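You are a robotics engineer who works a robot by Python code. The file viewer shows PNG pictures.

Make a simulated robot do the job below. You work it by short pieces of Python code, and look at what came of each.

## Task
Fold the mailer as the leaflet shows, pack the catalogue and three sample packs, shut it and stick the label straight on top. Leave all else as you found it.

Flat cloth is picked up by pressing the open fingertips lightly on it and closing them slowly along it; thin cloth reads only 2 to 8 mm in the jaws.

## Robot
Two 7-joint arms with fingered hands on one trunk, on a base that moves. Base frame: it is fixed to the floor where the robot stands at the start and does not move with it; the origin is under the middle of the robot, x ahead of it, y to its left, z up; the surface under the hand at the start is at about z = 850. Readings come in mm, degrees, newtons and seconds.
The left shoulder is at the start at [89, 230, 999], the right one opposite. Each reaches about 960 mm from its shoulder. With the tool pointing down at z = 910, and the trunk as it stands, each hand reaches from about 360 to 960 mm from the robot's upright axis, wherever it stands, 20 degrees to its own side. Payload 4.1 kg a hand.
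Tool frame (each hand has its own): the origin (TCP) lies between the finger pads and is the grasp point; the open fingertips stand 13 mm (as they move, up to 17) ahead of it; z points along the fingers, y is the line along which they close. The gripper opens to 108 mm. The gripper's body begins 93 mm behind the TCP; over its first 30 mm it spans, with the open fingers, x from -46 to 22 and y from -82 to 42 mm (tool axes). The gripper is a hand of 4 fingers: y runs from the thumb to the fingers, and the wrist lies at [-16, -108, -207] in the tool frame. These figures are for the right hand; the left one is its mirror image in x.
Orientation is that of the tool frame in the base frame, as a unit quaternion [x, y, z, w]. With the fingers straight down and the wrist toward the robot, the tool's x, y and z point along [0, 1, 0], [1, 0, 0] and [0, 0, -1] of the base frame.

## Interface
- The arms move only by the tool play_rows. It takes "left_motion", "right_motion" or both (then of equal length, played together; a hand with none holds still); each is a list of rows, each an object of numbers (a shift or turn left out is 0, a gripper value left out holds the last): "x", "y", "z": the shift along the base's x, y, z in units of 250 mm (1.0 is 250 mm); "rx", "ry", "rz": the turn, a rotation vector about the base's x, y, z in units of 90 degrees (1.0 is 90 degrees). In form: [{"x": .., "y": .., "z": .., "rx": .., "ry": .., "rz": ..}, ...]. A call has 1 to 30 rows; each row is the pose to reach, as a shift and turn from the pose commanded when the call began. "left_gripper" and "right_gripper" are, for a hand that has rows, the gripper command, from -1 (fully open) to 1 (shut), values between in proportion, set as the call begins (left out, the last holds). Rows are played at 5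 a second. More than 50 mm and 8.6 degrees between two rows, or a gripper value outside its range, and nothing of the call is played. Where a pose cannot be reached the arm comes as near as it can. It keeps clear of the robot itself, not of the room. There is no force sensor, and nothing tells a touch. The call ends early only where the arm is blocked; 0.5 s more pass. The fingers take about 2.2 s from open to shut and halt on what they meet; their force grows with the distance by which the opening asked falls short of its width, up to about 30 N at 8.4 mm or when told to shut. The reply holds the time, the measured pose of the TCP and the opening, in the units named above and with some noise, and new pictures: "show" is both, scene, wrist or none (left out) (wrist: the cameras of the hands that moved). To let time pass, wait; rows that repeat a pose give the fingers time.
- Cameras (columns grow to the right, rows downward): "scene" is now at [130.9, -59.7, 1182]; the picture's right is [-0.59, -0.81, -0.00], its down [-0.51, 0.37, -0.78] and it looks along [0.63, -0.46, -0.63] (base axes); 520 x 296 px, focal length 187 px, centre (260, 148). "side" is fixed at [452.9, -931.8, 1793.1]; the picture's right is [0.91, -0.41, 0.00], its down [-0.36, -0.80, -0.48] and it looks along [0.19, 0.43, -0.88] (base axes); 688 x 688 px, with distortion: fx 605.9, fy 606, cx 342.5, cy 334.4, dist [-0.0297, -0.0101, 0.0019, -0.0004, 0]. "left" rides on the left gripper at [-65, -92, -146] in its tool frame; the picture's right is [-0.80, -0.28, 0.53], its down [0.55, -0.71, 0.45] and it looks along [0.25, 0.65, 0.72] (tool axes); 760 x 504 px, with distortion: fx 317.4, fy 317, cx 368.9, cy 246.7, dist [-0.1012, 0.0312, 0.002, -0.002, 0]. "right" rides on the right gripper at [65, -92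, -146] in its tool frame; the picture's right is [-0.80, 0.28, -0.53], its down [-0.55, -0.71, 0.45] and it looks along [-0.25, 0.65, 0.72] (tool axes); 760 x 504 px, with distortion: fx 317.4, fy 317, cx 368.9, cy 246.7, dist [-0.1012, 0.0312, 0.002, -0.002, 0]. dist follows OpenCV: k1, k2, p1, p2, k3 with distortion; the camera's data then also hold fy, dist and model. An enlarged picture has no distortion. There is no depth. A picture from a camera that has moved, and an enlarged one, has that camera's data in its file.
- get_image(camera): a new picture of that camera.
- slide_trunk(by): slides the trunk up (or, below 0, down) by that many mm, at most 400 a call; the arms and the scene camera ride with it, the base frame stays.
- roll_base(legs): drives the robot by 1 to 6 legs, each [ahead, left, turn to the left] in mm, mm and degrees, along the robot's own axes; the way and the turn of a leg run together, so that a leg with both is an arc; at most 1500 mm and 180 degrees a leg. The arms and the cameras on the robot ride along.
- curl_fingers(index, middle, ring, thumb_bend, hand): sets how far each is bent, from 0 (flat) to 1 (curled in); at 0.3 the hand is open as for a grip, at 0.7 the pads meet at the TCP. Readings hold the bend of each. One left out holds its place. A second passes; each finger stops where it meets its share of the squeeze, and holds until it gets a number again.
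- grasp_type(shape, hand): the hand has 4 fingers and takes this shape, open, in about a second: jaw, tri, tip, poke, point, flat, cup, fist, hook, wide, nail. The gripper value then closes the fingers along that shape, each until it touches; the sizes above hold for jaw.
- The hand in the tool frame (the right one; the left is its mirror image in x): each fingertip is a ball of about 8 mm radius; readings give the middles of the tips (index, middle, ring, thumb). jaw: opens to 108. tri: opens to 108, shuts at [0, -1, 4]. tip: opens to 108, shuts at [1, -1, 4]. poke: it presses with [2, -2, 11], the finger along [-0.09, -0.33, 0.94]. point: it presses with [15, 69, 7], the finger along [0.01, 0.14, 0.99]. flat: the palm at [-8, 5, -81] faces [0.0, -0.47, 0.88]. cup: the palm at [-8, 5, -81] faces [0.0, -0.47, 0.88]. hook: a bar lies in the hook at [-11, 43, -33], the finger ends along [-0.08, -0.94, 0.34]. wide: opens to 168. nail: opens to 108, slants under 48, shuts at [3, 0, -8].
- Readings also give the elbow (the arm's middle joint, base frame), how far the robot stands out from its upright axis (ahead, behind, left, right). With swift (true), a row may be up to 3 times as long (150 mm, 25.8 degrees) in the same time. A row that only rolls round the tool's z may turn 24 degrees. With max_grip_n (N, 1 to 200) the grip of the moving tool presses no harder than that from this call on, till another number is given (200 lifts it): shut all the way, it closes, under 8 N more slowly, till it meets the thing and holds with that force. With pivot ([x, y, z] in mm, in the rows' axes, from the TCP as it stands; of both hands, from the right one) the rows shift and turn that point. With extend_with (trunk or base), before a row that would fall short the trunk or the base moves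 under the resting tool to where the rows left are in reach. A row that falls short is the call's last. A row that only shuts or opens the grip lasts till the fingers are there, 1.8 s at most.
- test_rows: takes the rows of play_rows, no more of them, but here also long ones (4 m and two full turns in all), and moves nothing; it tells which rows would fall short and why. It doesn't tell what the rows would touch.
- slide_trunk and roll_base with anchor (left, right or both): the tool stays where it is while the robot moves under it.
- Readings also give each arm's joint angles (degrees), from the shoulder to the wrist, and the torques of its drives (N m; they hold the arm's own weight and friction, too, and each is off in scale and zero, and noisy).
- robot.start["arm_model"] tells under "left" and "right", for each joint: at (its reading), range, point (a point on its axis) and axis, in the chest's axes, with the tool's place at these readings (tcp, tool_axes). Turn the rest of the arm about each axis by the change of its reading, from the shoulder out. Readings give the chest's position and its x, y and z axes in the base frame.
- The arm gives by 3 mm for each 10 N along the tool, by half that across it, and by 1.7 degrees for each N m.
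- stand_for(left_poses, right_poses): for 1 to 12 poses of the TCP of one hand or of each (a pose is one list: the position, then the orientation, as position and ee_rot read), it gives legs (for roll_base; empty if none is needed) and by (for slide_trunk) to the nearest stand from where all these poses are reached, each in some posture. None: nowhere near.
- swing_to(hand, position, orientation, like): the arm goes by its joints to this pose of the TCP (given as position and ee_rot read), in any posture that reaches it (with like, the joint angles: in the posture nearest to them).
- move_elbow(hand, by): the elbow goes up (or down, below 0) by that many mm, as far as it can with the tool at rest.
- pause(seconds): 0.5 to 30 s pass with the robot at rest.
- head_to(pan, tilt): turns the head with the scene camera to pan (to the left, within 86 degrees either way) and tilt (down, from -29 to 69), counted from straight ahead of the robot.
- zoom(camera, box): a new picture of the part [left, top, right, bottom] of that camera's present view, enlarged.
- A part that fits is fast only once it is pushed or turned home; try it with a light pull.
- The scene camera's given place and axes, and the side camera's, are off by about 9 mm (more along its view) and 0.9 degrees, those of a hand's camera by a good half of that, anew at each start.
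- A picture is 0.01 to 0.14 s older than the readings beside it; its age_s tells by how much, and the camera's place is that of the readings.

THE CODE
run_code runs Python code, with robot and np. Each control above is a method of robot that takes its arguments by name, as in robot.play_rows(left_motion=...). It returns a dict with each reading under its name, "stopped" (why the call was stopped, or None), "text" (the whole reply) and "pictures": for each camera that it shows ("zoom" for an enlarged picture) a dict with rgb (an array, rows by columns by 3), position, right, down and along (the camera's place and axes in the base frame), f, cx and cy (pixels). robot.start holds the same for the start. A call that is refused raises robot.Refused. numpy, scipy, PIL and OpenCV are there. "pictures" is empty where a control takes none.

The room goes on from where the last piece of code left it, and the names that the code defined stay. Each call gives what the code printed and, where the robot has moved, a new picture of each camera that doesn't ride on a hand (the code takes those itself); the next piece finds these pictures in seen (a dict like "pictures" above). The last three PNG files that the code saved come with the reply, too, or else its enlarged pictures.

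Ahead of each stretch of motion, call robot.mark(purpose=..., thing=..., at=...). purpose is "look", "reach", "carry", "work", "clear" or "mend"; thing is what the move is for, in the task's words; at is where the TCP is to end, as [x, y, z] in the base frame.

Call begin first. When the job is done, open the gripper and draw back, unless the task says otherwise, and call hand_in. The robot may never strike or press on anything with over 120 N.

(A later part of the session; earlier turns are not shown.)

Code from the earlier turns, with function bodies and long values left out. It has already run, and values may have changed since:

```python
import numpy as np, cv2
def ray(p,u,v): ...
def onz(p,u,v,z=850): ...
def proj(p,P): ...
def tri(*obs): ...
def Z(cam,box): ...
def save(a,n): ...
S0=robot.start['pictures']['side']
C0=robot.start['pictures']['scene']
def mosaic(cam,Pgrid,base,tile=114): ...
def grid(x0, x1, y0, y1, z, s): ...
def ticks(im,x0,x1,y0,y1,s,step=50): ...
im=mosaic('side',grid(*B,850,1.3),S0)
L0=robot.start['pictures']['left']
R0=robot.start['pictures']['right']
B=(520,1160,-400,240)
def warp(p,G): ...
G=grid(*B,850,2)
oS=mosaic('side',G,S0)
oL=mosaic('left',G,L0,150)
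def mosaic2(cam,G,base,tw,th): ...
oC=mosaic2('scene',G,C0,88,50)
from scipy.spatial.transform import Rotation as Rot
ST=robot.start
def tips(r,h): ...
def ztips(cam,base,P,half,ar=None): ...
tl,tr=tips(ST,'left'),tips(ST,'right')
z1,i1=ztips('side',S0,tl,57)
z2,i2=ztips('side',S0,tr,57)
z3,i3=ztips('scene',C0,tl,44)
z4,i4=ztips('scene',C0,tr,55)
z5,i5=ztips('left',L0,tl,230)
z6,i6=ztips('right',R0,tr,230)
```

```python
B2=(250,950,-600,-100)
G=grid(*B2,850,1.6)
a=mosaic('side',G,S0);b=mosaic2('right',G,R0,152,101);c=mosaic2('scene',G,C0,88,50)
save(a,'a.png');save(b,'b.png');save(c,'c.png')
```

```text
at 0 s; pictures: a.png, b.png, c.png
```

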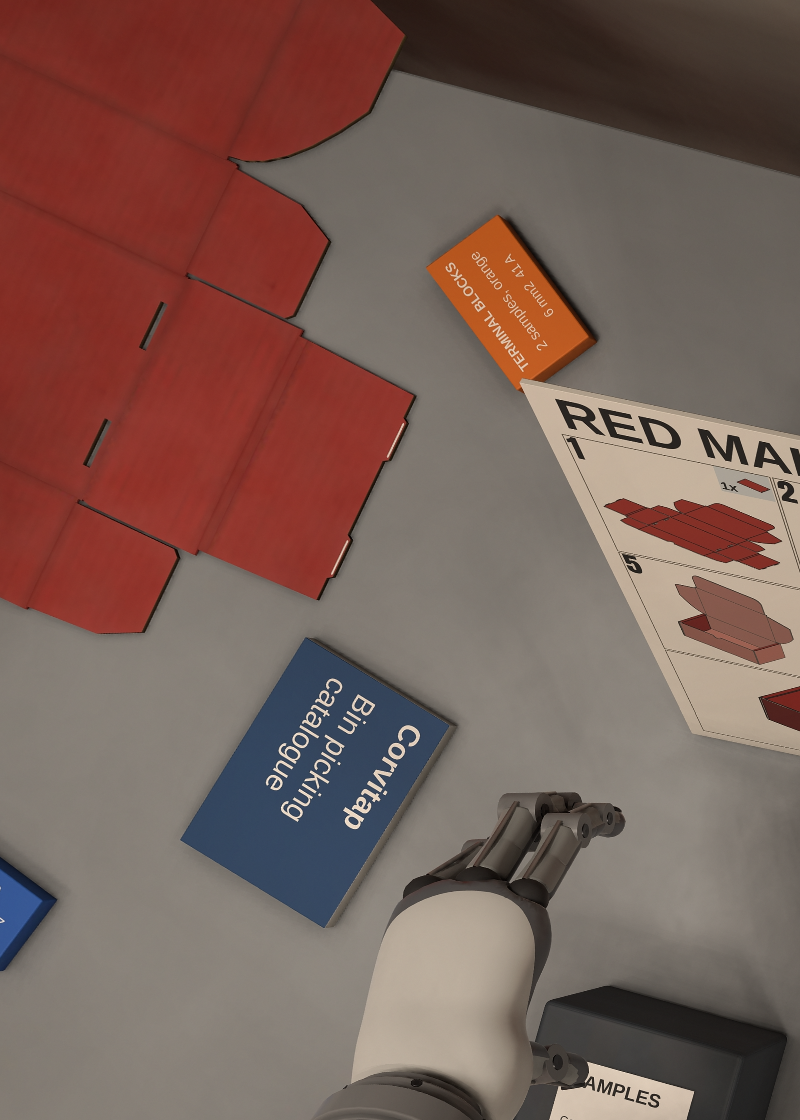

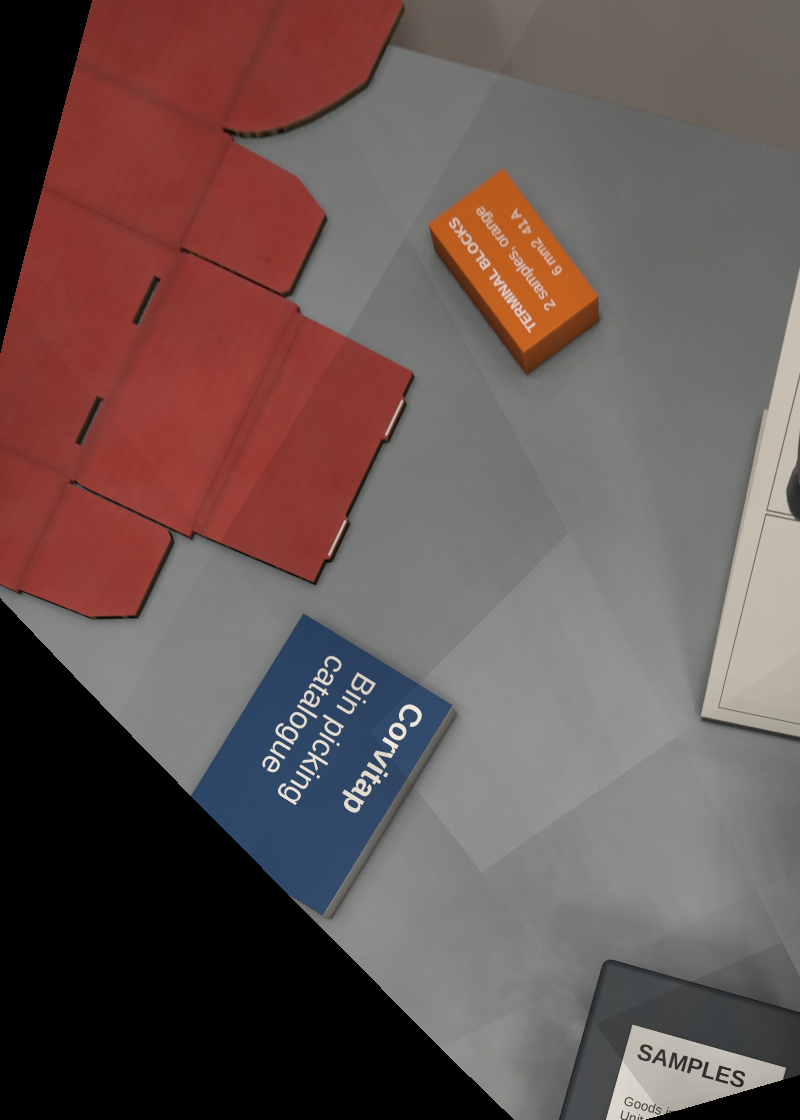

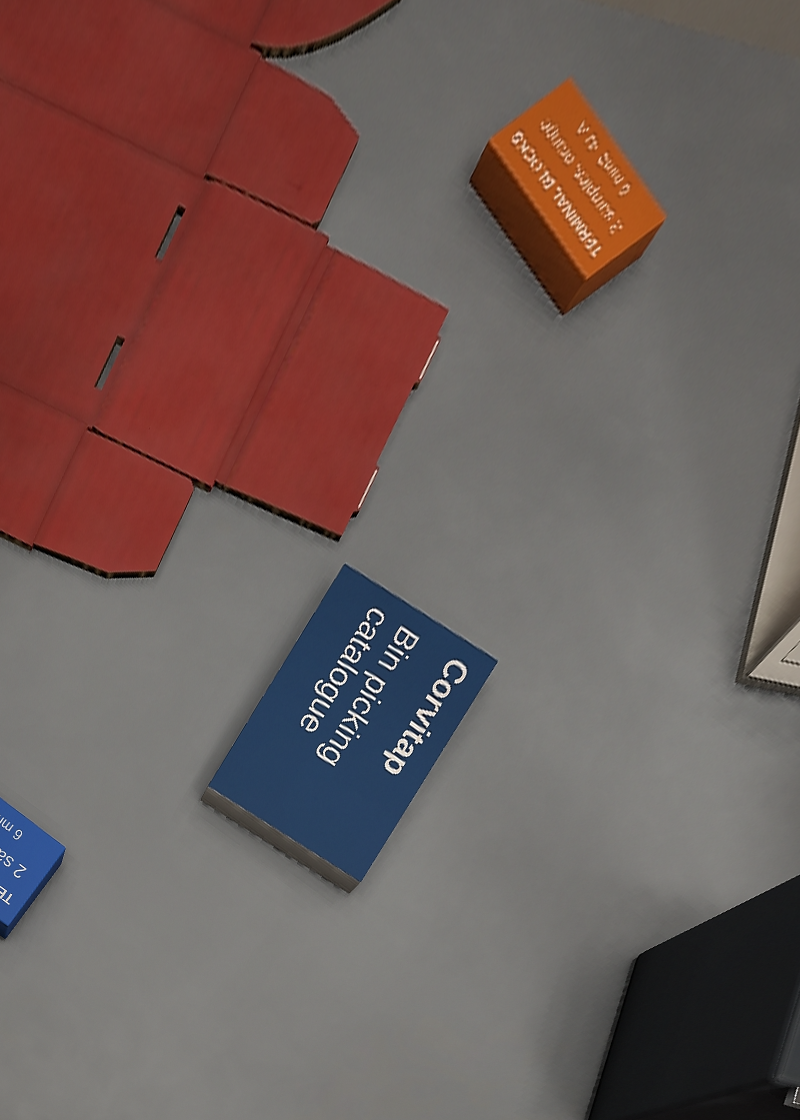

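```python
from scipy.optimize import least_squares
def axes(p): 
    M=np.array([p['right'],p['down'],p['along']],float).T
    U,_,Vt=np.linalg.svd(M);return U@Vt
CAL={k:np.zeros(6) for k in('side','scene','left','right')}
def cal(p,cam,c=None):
    c=CAL[cam] if c is None else c
    M=axes(p);q=dict(p);q['position']=np.array(p['position'])+M@c[3:]
    M2=M@Rot.from_rotvec(np.radians(c[:3])).as_matrix()
    q['right'],q['down'],q['along']=M2.T;return q
base={'side':S0,'scene':C0,'left':L0,'right':R0}
OBS=[] # (cam,pic,name,uv,sigma_px)
def addo(cam,Bx,s,d,sig=1.0):
    for n,(u,v) in d.items():
        P=np.array([Bx[1]-v/s,Bx[3]-u/s,850.]);p=base[cam];uv=proj(p,P)
        sg=sig*p['f']/np.linalg.norm(P-p['position'])*0.8
        OBS.append((cam,p,n,uv,sg))
B=(520,1160,-400,240)
addo('side',B,2,dict(b1=(467,601),b2=(440,658),b3=(882,797),b4=(855,854),b5=(812,943),b6=(785,1000),b7=(1197,914),b8=(1076,1168),b9=(1090,720),b10=(167,884),b11=(804,1211),b12=(859,1209),b13=(181,435),b14=(396,747),b15=(369,805),l1=(1185,463),l2=(542,158),l3=(692,161),l4=(1090,350),w1=(119,1092),w2=(258,1218),w3=(334,1135),b16=(401,395),b17=(965,617)))
addo('left',B,2,dict(b1=(487,561),b2=(461,618),b3=(906,758),b4=(879,817),b5=(836,907),b6=(809,965),b7=(1226,876),b9=(1117,678),b10=(190,850),b11=(826,1178),b12=(881,1176),l1=(1215,412),l2=(560,107),l3=(710,108),l4=(1116,297),w3=(362,1106),w4=(220,976),b17=(989,572)))
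addo('scene',B,2,dict(b1=(457,457),b2=(429,521),b3=(903,676),b4=(874,740),b5=(828,840),b6=(799,903),b7=(1241,806),b8=(1104,1088),b9=(1129,590),b10=(139,775),b11=(815,1135),b12=(874,1133),b13=(148,269),b14=(382,622),b15=(354,685),l1=(1236,298),l4=(1133,170),w1=(97,977),w2=(253,1118),w3=(332,1028),w4=(176,885),b16=(385,223)),1.5)
addo('side',B2,1.6,dict(c1=(306,638),c2=(452,726),c3=(325,927),c4=(181,840),o1=(427,267),o2=(497,215),o3=(588,339)))
addo('right',B2,1.6,dict(c1=(303,614),c2=(452,705),c3=(324,915),o1=(429,226),o2=(503,170),o3=(598,297),o4=(524,352),b7=(412,372),b8=(314,581),b9=(325,215),b11=(93,616),b12=(136,614),b3=(155,276),b5=(98,396),b17=(224,128)))
addo('scene',B2,1.6,dict(c1=(345,564),c2=(497,660),c3=(359,881),c4=(208,786),o1=(489,141),o2=(570,78),o3=(666,215),o4=(585,279)),1.5)
FIX={}
def addt(cam,z,P,uv,s,nm):
    FIX[nm]=P;OBS.append((cam,z,nm,np.array(uv,float),s*z['f']/np.linalg.norm(P-z['position'])))
addt('side',z1,tl[0],(433,358),1.5,'tl0');addt('side',z1,tl[3],(30,438),2,'tl3');addt('side',z2,tr[0],(1152-688,352),1.5,'tr0')
addt('scene',z3,tl[2],(309/2,167/2),1.5,'tl2');addt('scene',z3,tl[3],(530/2,320/2),2,'tl3');addt('scene',z4,tr[0],(390/2,(829-592)/2),1.5,'tr0');addt('scene',z4,tr[3],(862/2,(923-592)/2),2,'tr3');addt('scene',z4,tr[2],(478/2,(796-592)/2),1.5,'tr2')
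addt('left',z5,tl[0],(393,143),1,'tl0');addt('left',z5,tl[1],(361,164),1,'tl1');addt('left',z5,tl[2],(327,181),1,'tl2');addt('left',z5,tl[3],(453,447),2.5,'tl3')
addt('right',z6,tr[0],(363,657-504),1,'tr0');addt('right',z6,tr[1],(396,681-504),1,'tr1');addt('right',z6,tr[2],(431,699-504),1,'tr2');addt('right',z6,tr[3],(296,975-504),3,'tr3')
cams=['side','scene','left','right']
def BA():
    names=sorted({o[2] for o in OBS}-set(FIX))
    x0=[0]*24+[853]
    for n in names:
        o=[o for o in OBS if o[2]==n][0];x0+=list(onz(o[1],*o[3],853))
    def f(x):
        r=[];cs={k:x[6*i:6*i+6] for i,k in enumerate(cams)}
        pts=dict(FIX);pts.update({n:x[25+3*i:28+3*i] for i,n in enumerate(names)})
        cache={}
        for cam,p,n,uv,sg in OBS:
            if id(p) not in cache: cache[id(p)]=cal(p,cam,cs[cam])
            r+=list((proj(cache[id(p)],pts[n])-uv)/sg)
        for k in cams:
            s=1 if k in('side','scene') else .6
            r+=list(cs[k][:3]/(.7*s))+list(cs[k][3:]/(np.array([6,6,10])*s))
        for n in names:
            if n[0]=='b': r.append((pts[n][2]-x[24])/.7)
        return np.array(r)
    s=least_squares(f,np.array(x0,float),loss='soft_l1');x=s.x
    for i,k in enumerate(cams): CAL[k]=x[6*i:6*i+6];print(k,np.round(CAL[k],2).tolist())
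    cov=np.linalg.inv(s.jac.T@s.jac)
    print('blank top',x[24],np.sqrt(cov[24,24]),'rms',np.sqrt(np.mean(s.fun**2)))
    return {n:x[25+3*i:28+3*i] for i,n in enumerate(names)},s
PT,sol=BA()
for n in PT: print(n,PT[n])
for i,o in enumerate(OBS):
    if np.abs(sol.fun[2*i:2*i+2]).max()>1.5: print(o[0],o[2],sol.fun[2*i:2*i+2])
```

```text
side [-0.27, 0.41, 0.17, 0.64, -5.42, -2.96]
scene [-0.89, 0.54, -0.35, 0.67, 2.13, 12.19]
left [-0.25, 0.02, 0.58, 0.09, 6.02, -1.94]
right [-0.14, -0.07, 0.14, 1.19, 0.67, 6.32]
blank top 853.5345984437755 1.170244023424498 rms 1.2186155067037188
b1 [868.1  -2.2 853.5]
b10 [727.5 146.6 853.5]
b11 [ 563.5 -167.8  853.2]
b12 [ 564.3 -194.8  853.4]
b13 [951.2 138.9 853.5]
b14 [795.4  33.2 853.5]
b15 [766.5  46.4 853.6]
b16 [971.   30.1 853.4]
b17 [ 859.7 -249.3  853.4]
b2 [839.9  11.  853.6]
b3 [ 769.5 -207.7  853.7]
b4 [ 740.9 -194.4  853.6]
b5 [ 696.6 -172.8  853.9]
b6 [ 668.3 -159.6  853.7]
b7 [ 710.4 -364.1  853.7]
b8 [ 584.1 -303.3  853.4]
b9 [ 807.4 -311.2  853.5]
c1 [ 558.4 -300.9  860.3]
c2 [ 504.  -389.8  859.7]
c3 [ 379.1 -311.7  859.2]
c4 [ 433.8 -223.3  860.1]
l1 [ 935.9 -359.1  853.6]
l2 [1089.4  -39.9  853.1]
l3 [1088.4 -113.5  852.4]
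l4 [ 993.  -311.5  853. ]
o1 [ 787.3 -377.7  862. ]
o2 [ 819.  -421.7  862.8]
o3 [ 742.5 -477.5  863.5]
o4 [ 712.6 -433.8  861.6]
w1 [622.8 161.3 862. ]
w2 [559.8  91.3 862.9]
w3 [600.   55.2 862.5]
w4 [663.  124.8 862.1]
scene o3 [1.6 0.1]
side tr0 [ -5.9 -17.7]
scene tr2 [-1.6 -0.1]
at 0 s; pictures: none, as the robot has not moved
```

```python
OBS=[o for o in OBS if not(o[0]=='side' and o[2]=='tr0')]
addt('side',z2,tr[2],(1152-688,352),1.5,'tr2')
PT,sol=BA()
for n in PT: print(n,PT[n],end='; ')
def pic(cam): return cal(robot.get_image(camera=cam)['pictures'][cam],cam)
def ZC(cam,box): return cal(Z(cam,box),cam)
TILE={'side':(114,114),'scene':(88,50),'left':(152,101),'right':(152,101)}
def ortho(cam,G,k=1):
    base=pic(cam);tw,th=[int(t*k) for t in TILE[cam]]
    uv=proj(base,G);out=np.zeros(G.shape[:2]+(3,),np.uint8)
    H,W=base['rgb'].shape[:2]
    Q=G-base['position'];ok=((Q@base['along'])>0.5*np.linalg.norm(Q,axis=-1))
    u0,v0=np.maximum(uv[ok].min(0),0);u1,v1=np.minimum(uv[ok].max(0),[W,H])
    for u in np.arange(u0-5,u1,tw-10):
        for v in np.arange(v0-5,v1,th-10):
            uu=int(min(max(u,0),W-tw));vv=int(min(max(v,0),H-th))
            m=ok&(uv[...,0]>=uu+3)&(uv[...,0]<uu+tw-3)&(uv[...,1]>=vv+3)&(uv[...,1]<vv+th-3)
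            if not m.any(): continue
            z=ZC(cam,[uu,vv,uu+tw,vv+th]);out[m]=warp(z,G)[m]
    return out
# box frame: origin at middle of the floor, a = away (to lid), b = left
sl=np.array([PT[k] for k in('b1','b2','b14','b15','b3','b4','b5','b6')])
d=(PT['b1']+PT['b2']+PT['b14']+PT['b15']-PT['b3']-PT['b4']-PT['b5']-PT['b6'])
TH=np.degrees(np.arctan2(-d[0],d[1]));O=sl.mean(0);print('\n',TH,O)
ZT=850.5
def Bf(a,b,z=0,O_=None,th=None):
    O_=O if O_ is None else O_; t=np.radians(TH if th is None else th)
    a,b,z=np.broadcast_arrays(np.asarray(a,float),np.asarray(b,float),np.asarray(z,float))
    return np.stack([O_[0]+a*np.cos(t)-b*np.sin(t),O_[1]+a*np.sin(t)+b*np.cos(t),ZT+z],-1)
def toB(P):
    t=np.radians(TH);d=np.asarray(P,float)-np.array([O[0],O[1],ZT])
    return np.stack([d[...,0]*np.cos(t)+d[...,1]*np.sin(t),-d[...,0]*np.sin(t)+d[...,1]*np.cos(t),d[...,2]],-1)
def gridB(a0,a1,b0,b1,z,s):
    g=grid(a0,a1,b0,b1,z,s);return Bf(g[...,0],g[...,1],g[...,2])
BB=(-200,420,-320,320)
save(ticks(ortho('side',gridB(*BB,3,2.5)),*BB,2.5,50),'a.png')
```

```text
side [-0.18, 0.27, -0.06, 5.87, -2.76, -4.5]
scene [-0.92, 0.32, -0.51, 3.46, 1.98, 12.17]
left [-0.42, -0.14, 0.43, 0.71, 5.23, -1.55]
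right [0.03, -0.03, 0.02, 1.52, 1.61, 8.28]
blank top 852.0656395977554 1.1349126683555284 rms 0.3909031154387958
b1 [869.1  -0.5 852. ]; b10 [727.3 148.3 852.1]; b11 [ 564.2 -168.5  851.6]; b12 [ 565.  -195.5  851.9]; b13 [951.9 141.6 852.1]; b14 [795.9  34.7 852. ]; b15 [766.9  47.8 852.2]; b16 [972.1  32.5 852. ]; b17 [ 861.7 -248.8  852. ]; b2 [840.7  12.5 852.1]; b3 [ 771.  -207.4  852.2]; b4 [ 742.2 -194.1  852.2]; b5 [ 697.7 -172.8  852.3]; b6 [ 669.3 -159.6  852.2]; b7 [ 712.4 -364.5  852.2]; b8 [ 585.3 -304.1  851.9]; b9 [ 809.4 -311.   852. ]; c1 [ 559.5 -301.8  858.8]; c2 [ 505.4 -391.   858.1]; c3 [ 379.8 -313.5  857.8]; c4 [ 434.3 -224.7  858.5]; l1 [ 938.6 -358.5  852. ]; l2 [1091.1  -37.5  851.9]; l3 [1090.4 -111.4  851.2]; l4 [ 995.6 -310.5  851.4]; o1 [ 789.5 -377.8  860.5]; o2 [ 821.6 -421.8  861.3]; o3 [ 745.1 -478.1  861.9]; o4 [ 714.4 -434.2  860.4]; w1 [622.1 162.6 860.7]; w2 [559.3  92.  861.5]; w3 [599.7  55.8 861.2]; w4 [662.6 126.  860.8]; 
 -25.33974323905234 [769.1 -79.9 852.2]
at 0 s; pictures: a.png
```

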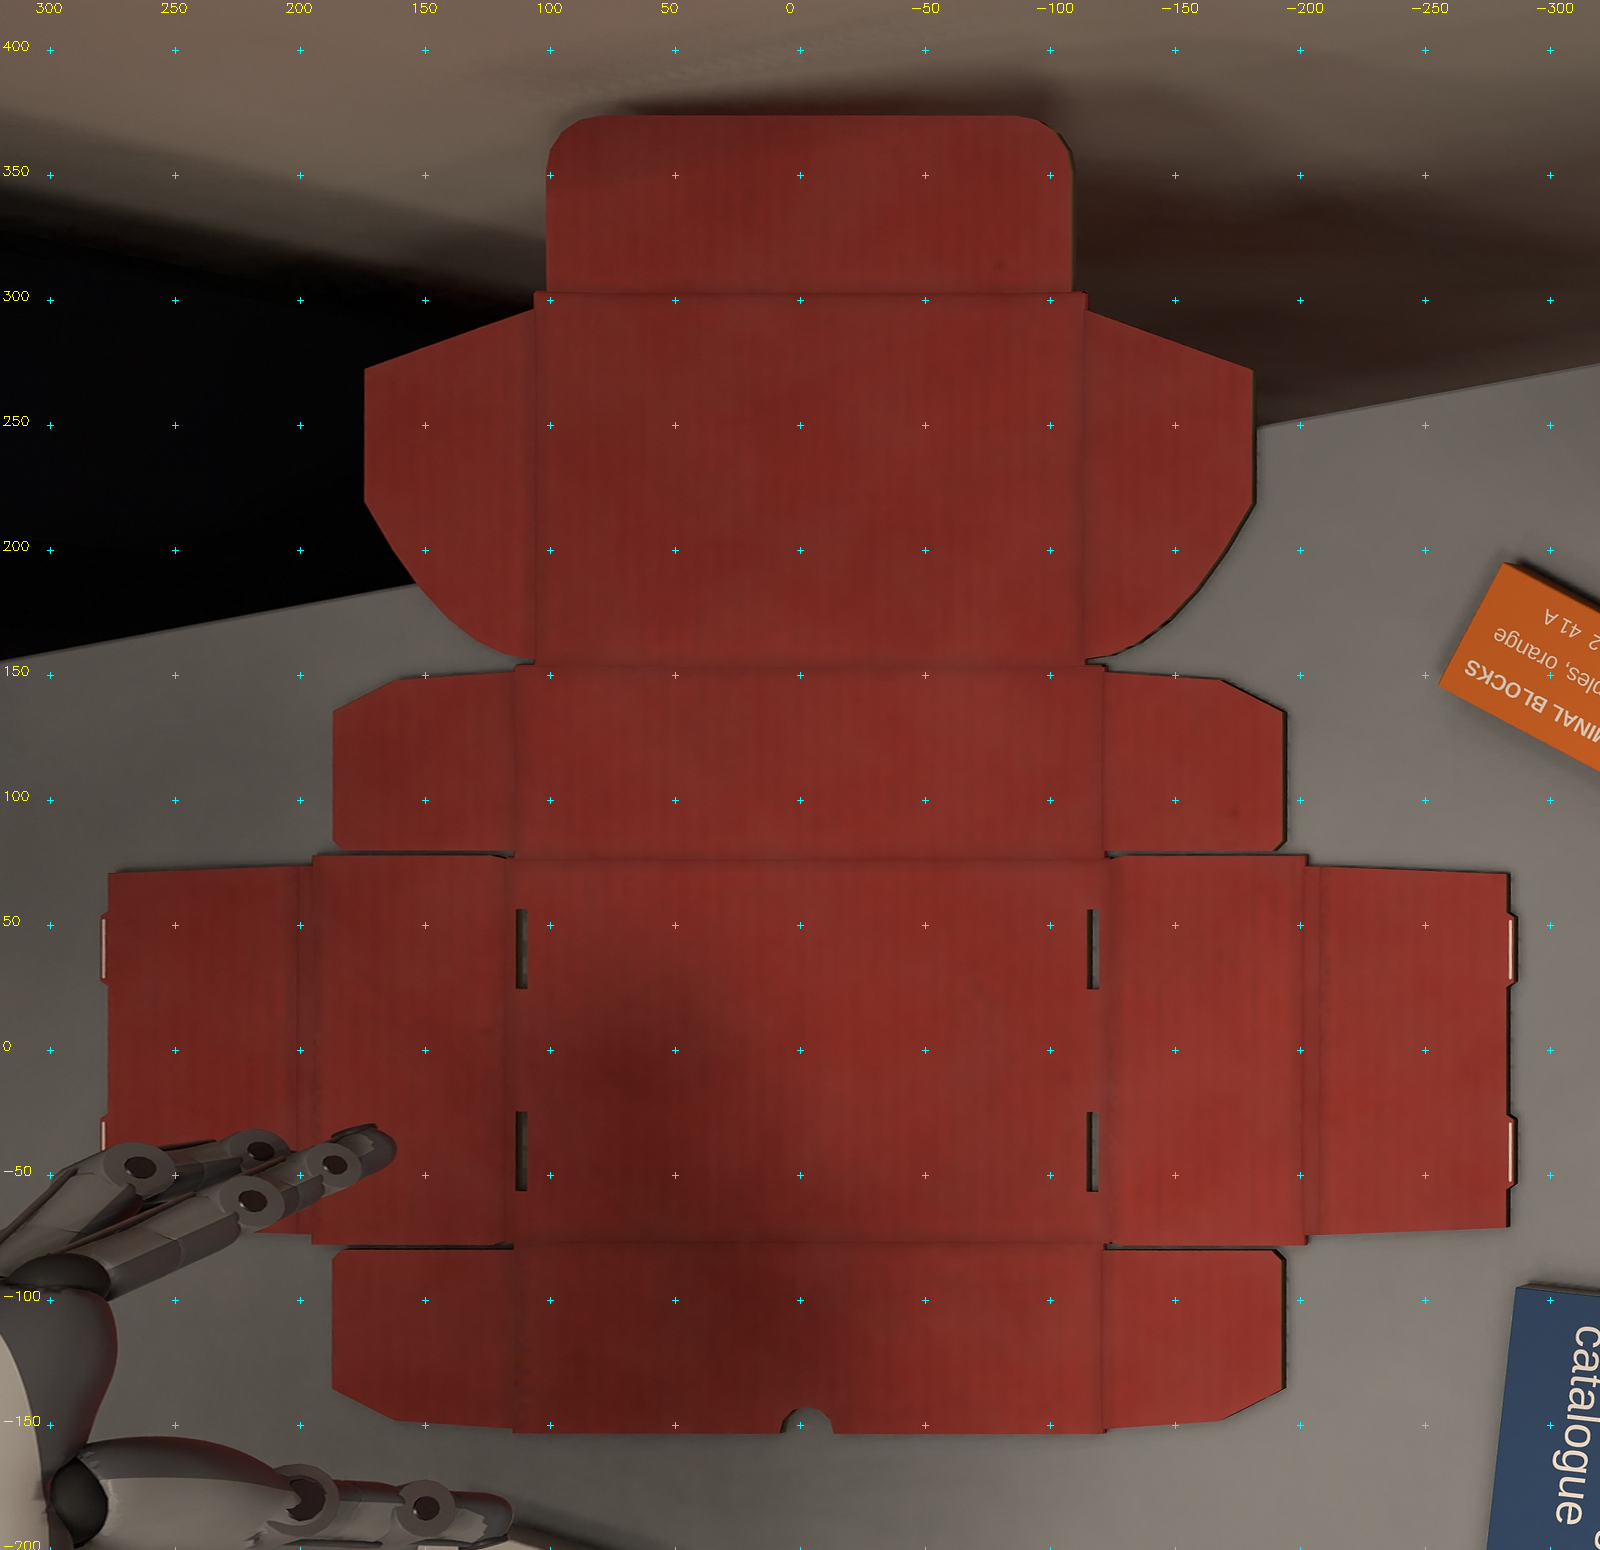

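```python
O=Bf(0,-3.2)*np.array([1,1,0]);ZT=850.0
def zat(cam,P,half):
    b=pic(cam);c=proj(b,np.array(P,float));H,W=b['rgb'].shape[:2]
    hw=half;hh=half*H/W
    u=np.clip(c[0],hw,W-hw);v=np.clip(c[1],hh,H-hh)
    return ZC(cam,[u-hw,v-hh,u+hw,v+hh])
def gam(z,g=.6):
    im=z['rgb'] if isinstance(z,dict) else z
    return np.clip(255*(im/255.)**g,0,255).astype(np.uint8)
a=[gam(zat('left',tl[3],70)),gam(zat('left',tl[0],70))]
save(np.hstack(a),'a.png')
a=[gam(zat('side',tl[3]+[0,0,10],28)),gam(zat('side',tl[0]+[0,0,10],28))]
save(np.hstack(a),'b.png')
a=[gam(zat('scene',tr[3]+[0,0,10],24)),gam(zat('scene',tr[0]+[0,0,10],24))]
save(cv2.resize(np.hstack(a),None,fx=1.5,fy=1.5,interpolation=cv2.INTER_CUBIC),'c.png')
```

```text
at 0 s; pictures: a.png, b.png, c.png
```

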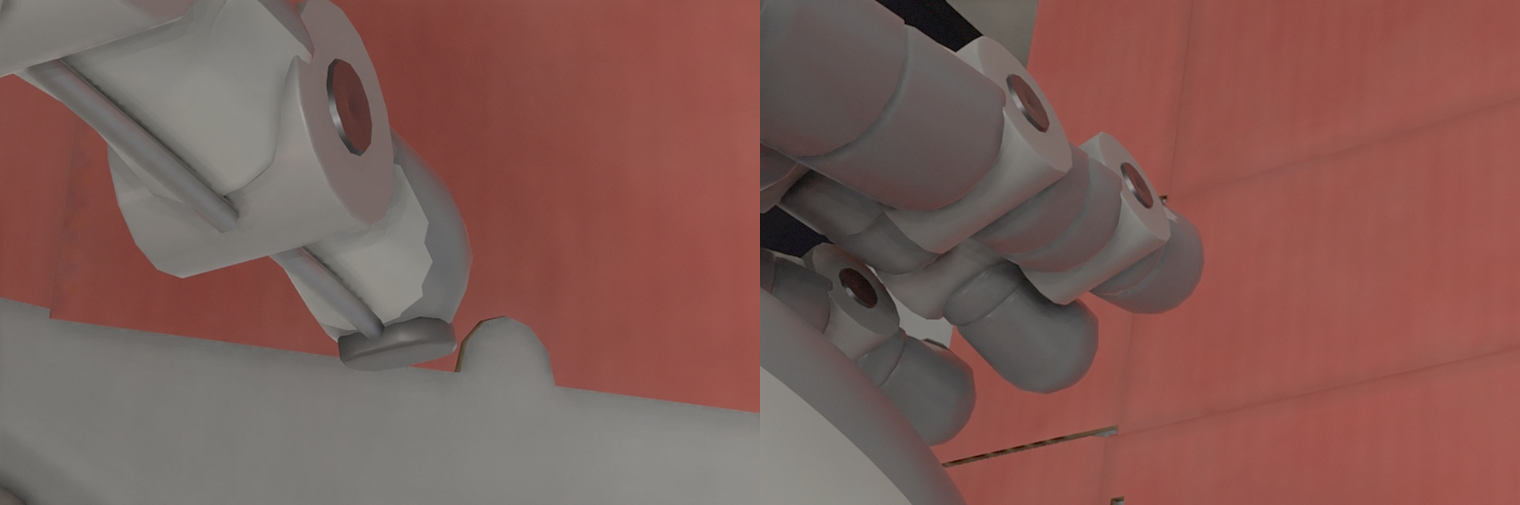

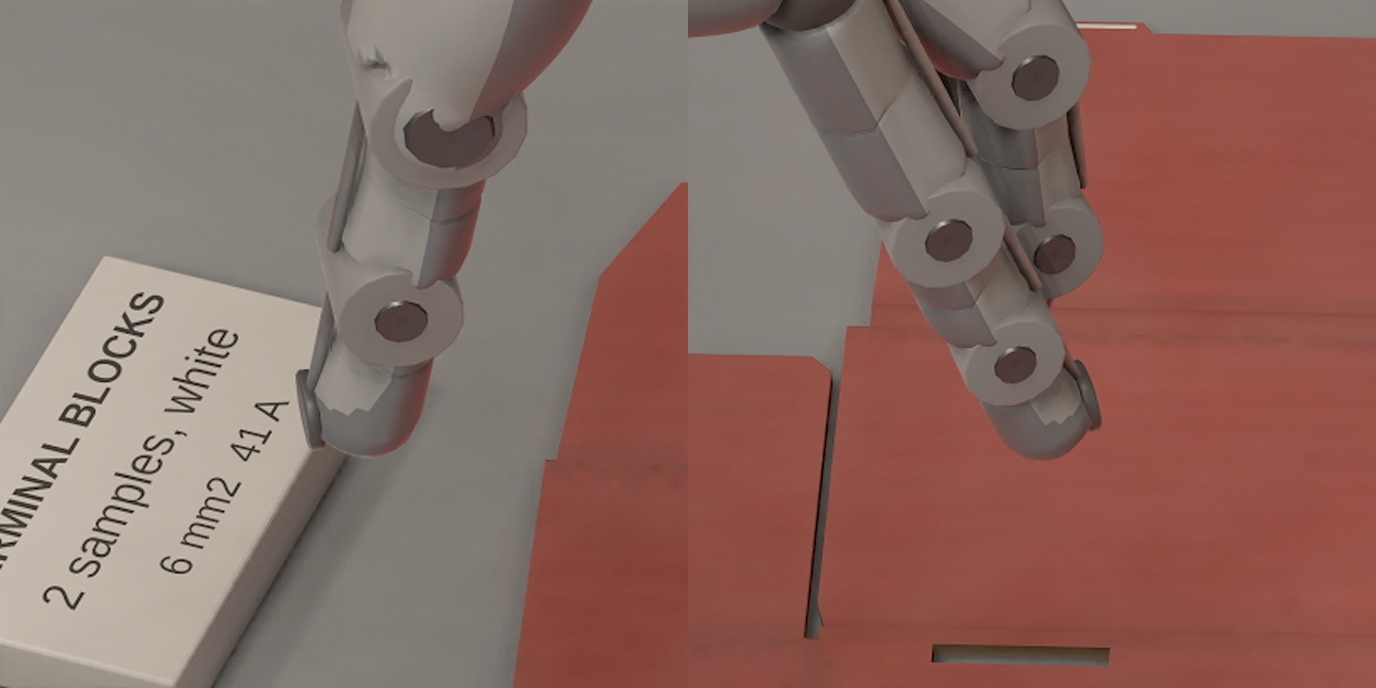

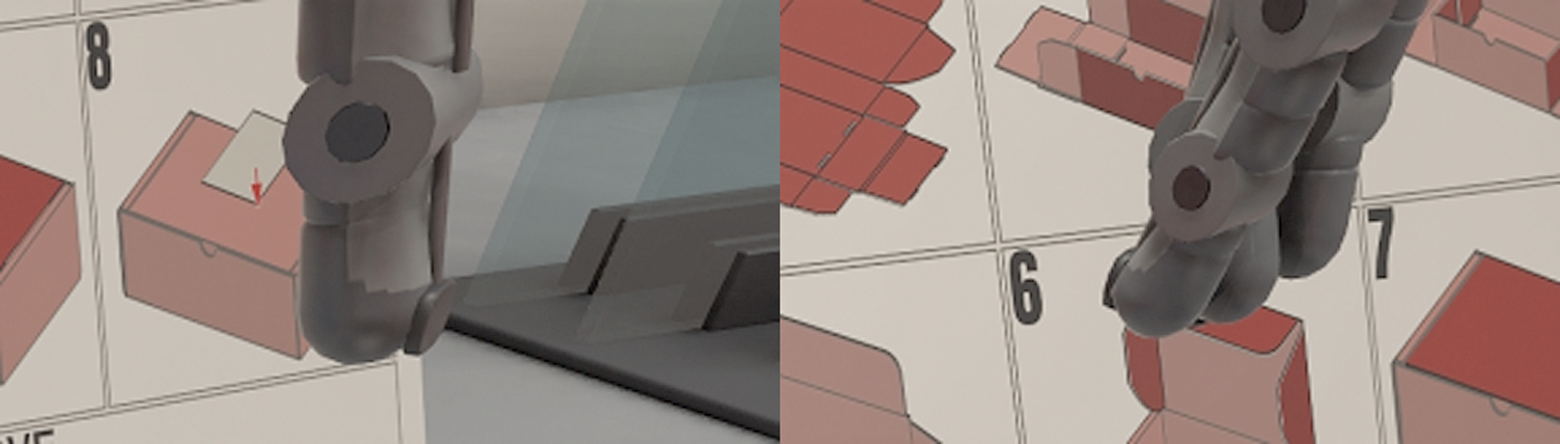

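```python
AM=ST['arm_model']
def chest(r): return np.array(r['chest position']),np.array(r['chest axes']).T
def fk(h,q,ch):
    m=AM[h];R=np.eye(3);t=np.zeros(3);pts=[];axs=[]
    for i in range(7):
        p=np.array(m['point'][i]);ax=np.array(m['axis'][i]);ax=ax/np.linalg.norm(ax)
        pts.append(R@p+t);axs.append(R@ax)
        Ri=Rot.from_rotvec(ax*np.radians(q[i]-m['at'][i])).as_matrix()
        t=t+R@(p-Ri@p);R=R@Ri
    c,M=ch
    return c+M@(R@np.array(m['tcp'])+t),M@R@np.array(m['tool_axes']).T,c+np.array(pts)@M.T,np.array(axs)@M.T
for h in('left','right'):
    p,R,pts,_=fk(h,ST[h+'_joint angles'],chest(ST));print(p,ST[h+'_position']);print(pts);print('in tool',(pts-p)@R, np.linalg.norm(np.diff(pts,axis=0),axis=1))
S=pic('side')
for n,uv in dict(nl=(76,83),nr=(33,686),fl=(381,54),fr=(561,686),f2=(432,240)).items(): print(n,onz(S,*uv,850))
Rd=np.array([[0,1,0],[1,0,0],[0,0,-1.]]).T
def Rz(d): return Rot.from_euler('z',d,degrees=True).as_matrix()
def quat(R): return Rot.from_matrix(R).as_quat().tolist()
for a in(0,100,200,250,300,400):
    P=Bf(a,60,20);Q=Bf(a,-60,20)
    r=robot.stand_for(left_poses=[list(P)+quat(Rz(TH)@Rd)],right_poses=[list(Q)+quat(Rz(TH)@Rd)])
    print(a,r['text'])
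save(gam(Z('side',[0,180,340,520])),'a.png');save(gam(Z('side',[240,0,580,340]),.5),'b.png')
```

```text
[ 674.1 -100.8 1049.2] [676.5, -101.7, 1045.3]
[[  70.4  164.8  969.4]
 [  89.4  228.8 1000.4]
 [ 187.9  231.9 1059.3]
 [ 419.7  207.7 1195.3]
 [ 495.1  137.7 1234.9]
 [ 565.3  -84.3 1255.9]
 [ 598.5  -84.3 1212. ]]
in tool [[ 267.  -603.4   77.7]
 [ 330.9 -584.2   46.6]
 [ 333.6 -485.5  -12. ]
 [ 308.7 -253.4 -147.3]
 [ 238.4 -178.1 -186.6]
 [  16.2 -108.2 -207. ]
 [  16.3  -75.2 -163. ]] [ 73.6 114.8 269.8 110.3 233.8  55. ]
[ 382.9 -551.8 1053.3] [385.9, -552.9, 1048.8]
[[  70.4 -166.6  969.4]
 [  65.7 -240.   969.9]
 [  58.3 -354.6  970.4]
 [  59.9 -623.2  997.1]
 [ 125.9 -606.  1083.7]
 [ 274.3 -567.5 1260.2]
 [ 307.6 -567.6 1216.2]]
in tool [[ 385.5 -312.4   82.5]
 [ 312.1 -317.1   82.1]
 [ 197.5 -324.6   81.9]
 [ -71.1 -323.1   55.9]
 [ -54.2 -257.   -30.7]
 [ -16.2 -108.2 -207. ]
 [ -16.2  -75.1 -163. ]] [ 73.6 114.8 269.9 110.2 233.8  55.1]
nl [373.9 384.4 850. ]
nr [  58.5 -798.5  850. ]
fl [1063.7  187.5  850. ]
fr [  721.3 -1091.8   850. ]
f2 [ 913.3 -351.2  850. ]
0 legs: [[75.0, 0.0, 0.0]]
by: 100.0
100 legs: [[150.0, -75.0, 0.0]]
by: 100.0
200 legs: [[225.0, 0.0, 0.0], [0.0, 0.0, -15.0]]
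by: 100.0
250 legs: [[225.0, -75.0, 0.0]]
by: 200.0
300 legs: None
by: None
400 legs: None
by: None
at 0 s; pictures: scene, side, a.png, b.png
```

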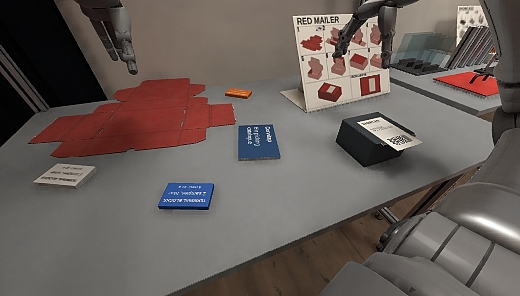

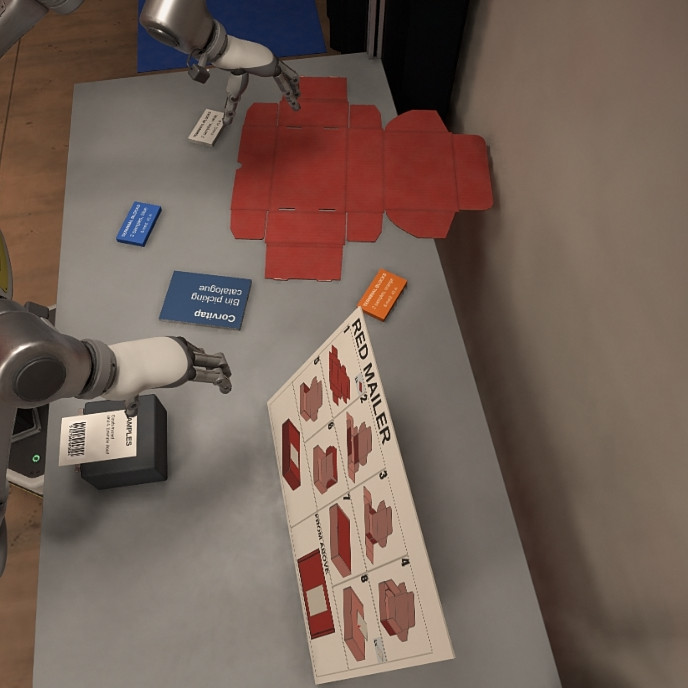

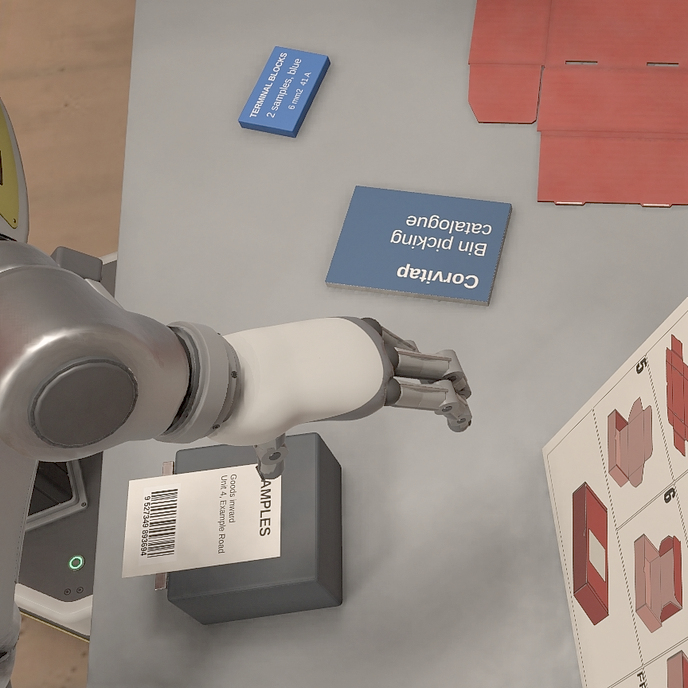

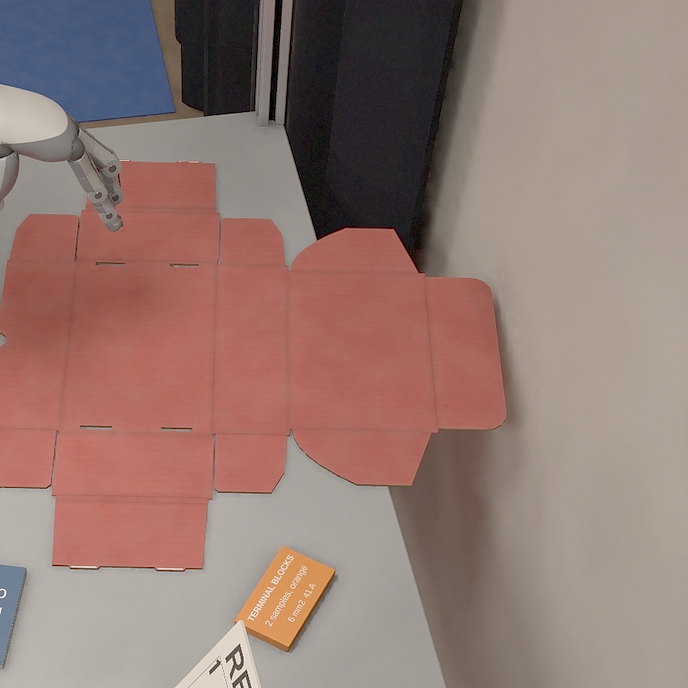

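```python
robot.mark(purpose='look',thing='table edge in front of the mailer',at=ST['left_position'])
r=robot.head_to(pan=0,tilt=66)
print(r['text'])
C1=cal(r['pictures']['scene'],'scene')
save(cv2.resize(gam(C1),None,fx=2.5,fy=2.5,interpolation=cv2.INTER_CUBIC),'a.png')
```

```text
t: 1.4
left_position: [676.5, -101.6, 1045.3]
left_ee_rot: [0.707, 0.708, 0.0, -0.001]
left_gripper_width: 107.7
left_shape: jaw
left_bend: [0.3, 0.3, 0.3, 0.3]
left_fingertips: [[-8.4, 61.3, 3.8], [9.5, 61.7, 3.7], [27.8, 61.7, -0.1], [7.1, -61.0, 2.1]]
left_joint angles: [119.3, 27.4, -78.7, 57.6, -93.3, 83.5, -123.4]
left_joint torques: [24.31, 7.59, 5.87, -3.76, 0.39, -0.57, -0.29]
left_elbow: [419.6, 206.1, 1195.9]
right_position: [385.4, -552.8, 1048.6]
right_ee_rot: [0.707, 0.707, 0.0, -0.001]
right_gripper_width: 107.7
right_shape: jaw
right_bend: [0.3, 0.3, 0.3, 0.3]
right_fingertips: [[9.3, 60.8, 4.0], [-9.9, 62.0, 4.1], [-28.1, 61.9, -0.1], [-7.3, -60.5, 1.5]]
right_joint angles: [-12.5, 89.9, 65.2, 117.6, 99.9, -103.2, 26.2]
right_joint torques: [5.94, 19.96, 3.5, -0.47, -1.13, 0.65, 0.51]
right_elbow: [59.4, -625.7, 992.9]
trunk travel left (down, up): [-475.0, 465.0]
robot x, y, heading: [3.3, -0.1, -0.3]
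stands out: [759.0, 289.0, 302.0, 694.0]
chest position: [3.5, -3.3, 969.1]
chest axes: [[1.0, 0.0, -0.0032], [0.0, 1.0, 0.0025], [0.0032, -0.0025, 1.0]]
head pan, tilt: [0.0, 66.1]
at 1 s; pictures: scene, side, a.png
```

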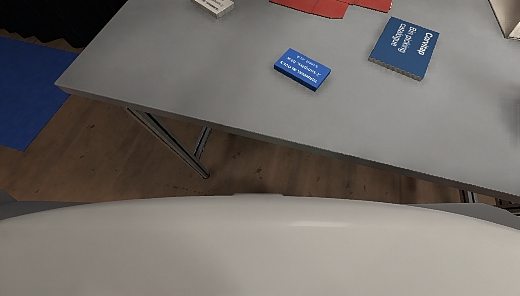

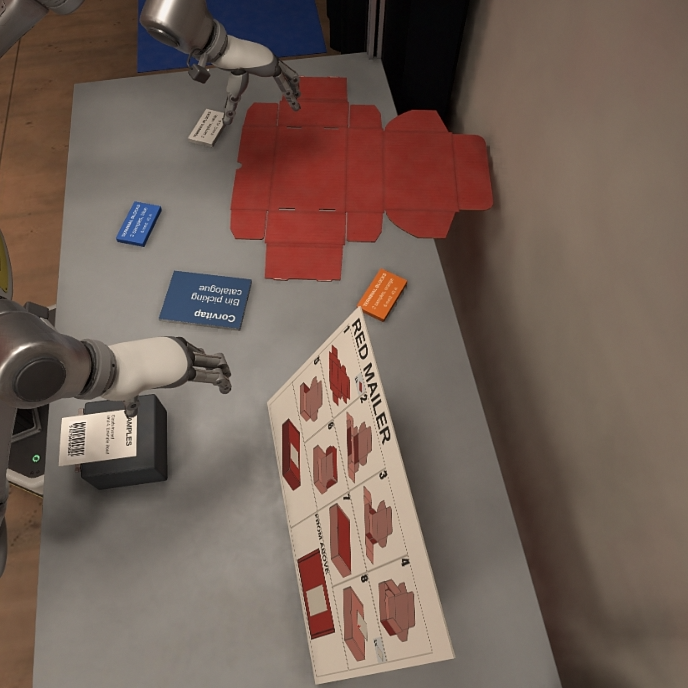

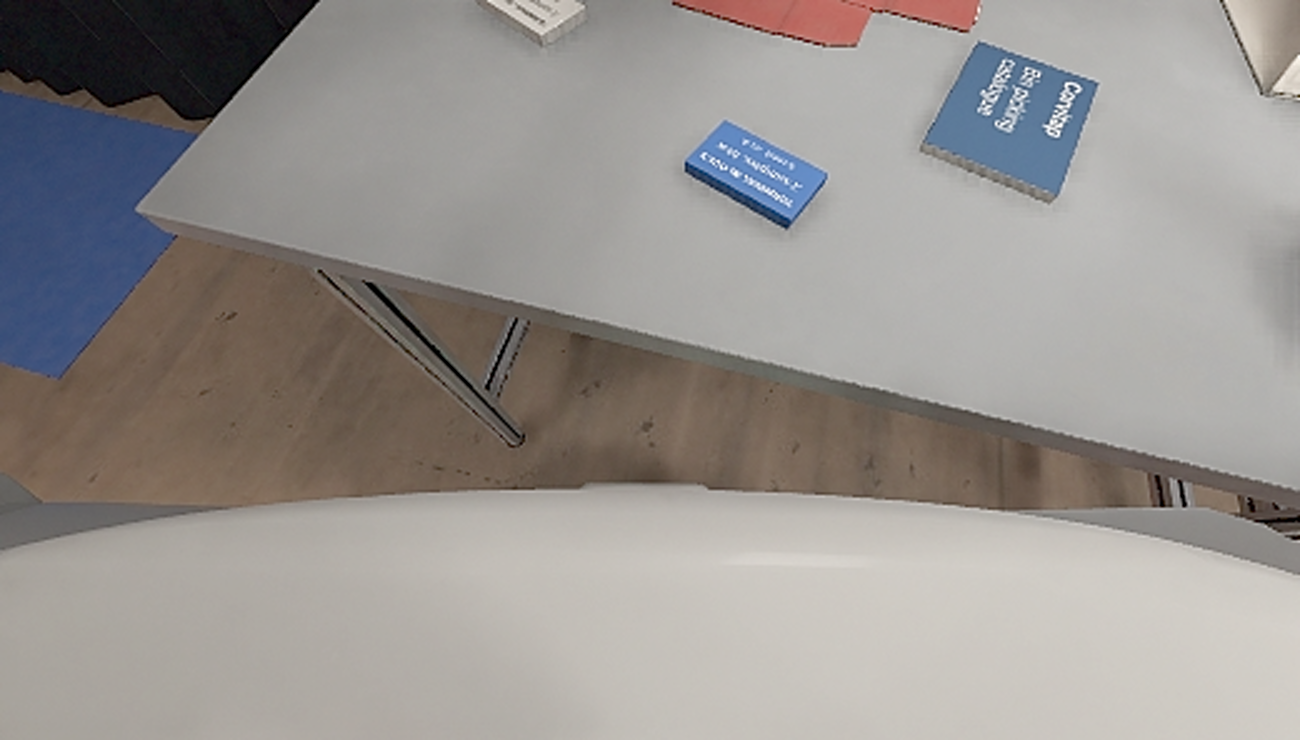

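```python
print('leg',onz(C1,517/2.5,440/2.5,0),'corner',onz(C1,137/2.5,210/2.5,850), C1['position'])
print('leg top', onz(C1,320/2.5,268/2.5,750),onz(C1,320/2.5,268/2.5,700))
for z in(200,300,400): print(z,[onz(S,u,v,z) for u,v in[(50,305),(44,494),(12,300),(2,235),(10,482)]])
def probe(P,yaw,h='left'):
    r=robot.stand_for(**{h+'_poses':[list(P)+quat(Rz(yaw)@Rd)]});return r['text'].replace('\n',' ')
for d in(1000,1100,1200,1300,1400,1600):
    print(d,'ahead',probe([d,100,1100],0),'| low',probe([d,100,880],0),'| left',probe([-200,d,900],90),'| back',probe([-d,0,900],180))
```

```text
leg [407.3 316.2   0. ] corner [367.8 381.3 850. ] [ 121.3   -6.3 1131.3]
leg top [386.5 312.7 750. ] [421.2 354.6 700. ]
200 [array([ 30. , 306.7, 200. ]), array([-100.1, -270.7,  200. ]), array([-76.1, 374. , 200. ]), array([-65.4, 645.8, 200. ]), array([-178.1, -202. ,  200. ])]
300 [array([ 56.8, 229.1, 300. ]), array([ -65.1, -312.2,  300. ]), array([-42.6, 292.2, 300. ]), array([-32.7, 546.9, 300. ]), array([-138.3, -247.8,  300. ])]
400 [array([ 83.6, 151.5, 400. ]), array([ -30.2, -353.7,  400. ]), array([ -9.2, 210.4, 400. ]), array([  0.1, 448.1, 400. ]), array([ -98.5, -293.6,  400. ])]
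1000 ahead legs: [[225.0, 0.0, 0.0], [0.0, 0.0, -15.0]] by: 100.0 | low legs: [[225.0, 0.0, 0.0], [0.0, 0.0, -15.0]] by: 100.0 | left legs: [[-75.0, 150.0, 0.0]] by: 0.0 | back legs: [[-375.0, -75.0, 0.0], [0.0, 0.0, 15.0]] by: 0.0
1100 ahead legs: [[225.0, 0.0, 0.0], [0.0, 0.0, -30.0]] by: 200.0 | low legs: [[225.0, 0.0, 0.0], [0.0, 0.0, -30.0]] by: 100.0 | left legs: [[-150.0, 225.0, 0.0]] by: 0.0 | back legs: [[-525.0, -375.0, 0.0]] by: 0.0
1200 ahead legs: [[225.0, 0.0, 0.0], [0.0, 0.0, -30.0]] by: 300.0 | low legs: [[225.0, 0.0, 0.0], [0.0, 0.0, -30.0]] by: 100.0 | left legs: [[-225.0, 300.0, 0.0]] by: 0.0 | back legs: [[-675.0, -450.0, 0.0]] by: 0.0
1300 ahead legs: [[750.0, 600.0, 0.0], [0.0, 0.0, -60.0]] by: 200.0 | low legs: [[750.0, 600.0, 0.0], [0.0, 0.0, -60.0]] by: 0.0 | left legs: [[-75.0, 450.0, 0.0]] by: 0.0 | back legs: [[-750.0, -450.0, 0.0]] by: 0.0
1400 ahead legs: [[825.0, 600.0, 0.0], [0.0, 0.0, -60.0]] by: 200.0 | low legs: [[825.0, 600.0, 0.0], [0.0, 0.0, -60.0]] by: 0.0 | left legs: [[-150.0, 525.0, 0.0]] by: 0.0 | back legs: [[-900.0, -450.0, 0.0]] by: 0.0
1600 ahead legs: [[900.0, 600.0, 0.0], [0.0, 0.0, -90.0]] by: 100.0 | low legs: [[900.0, 600.0, 0.0], [0.0, 0.0, -90.0]] by: 0.0 | left legs: [[-75.0, 750.0, 0.0]] by: 0.0 | back legs: [[-1050.0, -450.0, 0.0]] by: 0.0
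at 1 s; pictures: scene, side
```

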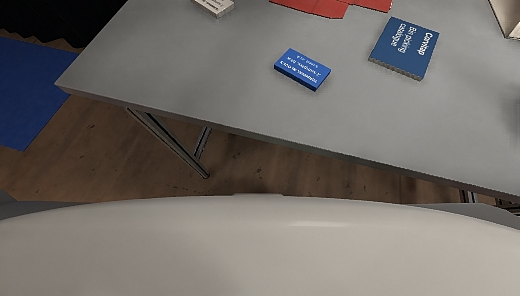

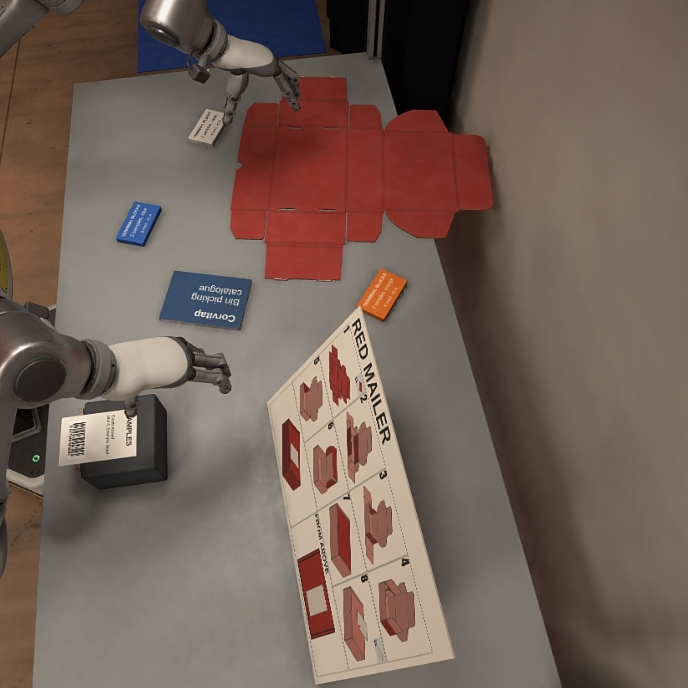

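```python
def brief(r):
    print('t',r['t'],'stopped',r['stopped'])
    for h in('left','right'):
        print(h,r[h+'_position'],'B',toB(r[h+'_position']),'w',r[h+'_gripper_width'],r[h+'_shape'],'q',r[h+'_joint angles'],'elb',r[h+'_elbow'])
    ex=[l for l in r['text'].split('\n') if not l.startswith(('left_','right_','t:','trunk travel','robot x','stands out','chest','head pan'))]
    if ex: print('|'.join(ex))
robot.mark(purpose='reach',thing='mailer',at=[810,-335,1295])
r=robot.slide_trunk(by=250);brief(r)
d=Rz(20)@np.array([207,-10,0])
r=robot.roll_base(legs=[[0,0,-19.7],[d[0],d[1],0]]);brief(r);print(r['robot x, y, heading'],r['stands out'],r['chest position'])
r=robot.head_to(pan=10,tilt=42);CUR=r
C1=cal(r['pictures']['scene'],'scene')
save(cv2.resize(gam(C1),None,fx=2.5,fy=2.5,interpolation=cv2.INTER_CUBIC),'a.png')
```

```text
t 4.9 stopped None
left [676.2, -102.7, 1295.4] B [-74.2 -57.1 445.4] w 107.7 jaw q [119.4, 27.3, -78.4, 57.4, -93.3, 83.8, -123.6] elb [418.5, 205.8, 1443.6]
right [386.2, -554.1, 1299.2] B [-143.1 -589.2  449.2] w 107.7 jaw q [-12.4, 90.1, 65.3, 117.3, 100.0, -103.4, 26.2] elb [62.4, -621.2, 1243.9]
t 8.4 stopped None
left [810.5, -334.1, 1295.2] B [ 146.2 -208.8  445.2] w 107.7 jaw q [119.4, 27.4, -78.4, 57.6, -93.3, 83.8, -123.6] elb [671.0, 46.3, 1442.9]
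right [384.1, -660.4, 1300.0] B [ -99.5 -686.2  450. ] w 107.7 jaw q [-12.4, 90.1, 65.4, 117.4, 100.1, -103.4, 26.3] elb [55.8, -616.1, 1247.2]
[207.8, -4.9, -19.8] [759.0, 289.0, 301.0, 695.0] [210.3, -13.3, 1215.8]
at 10 s; pictures: scene, side, a.png
```

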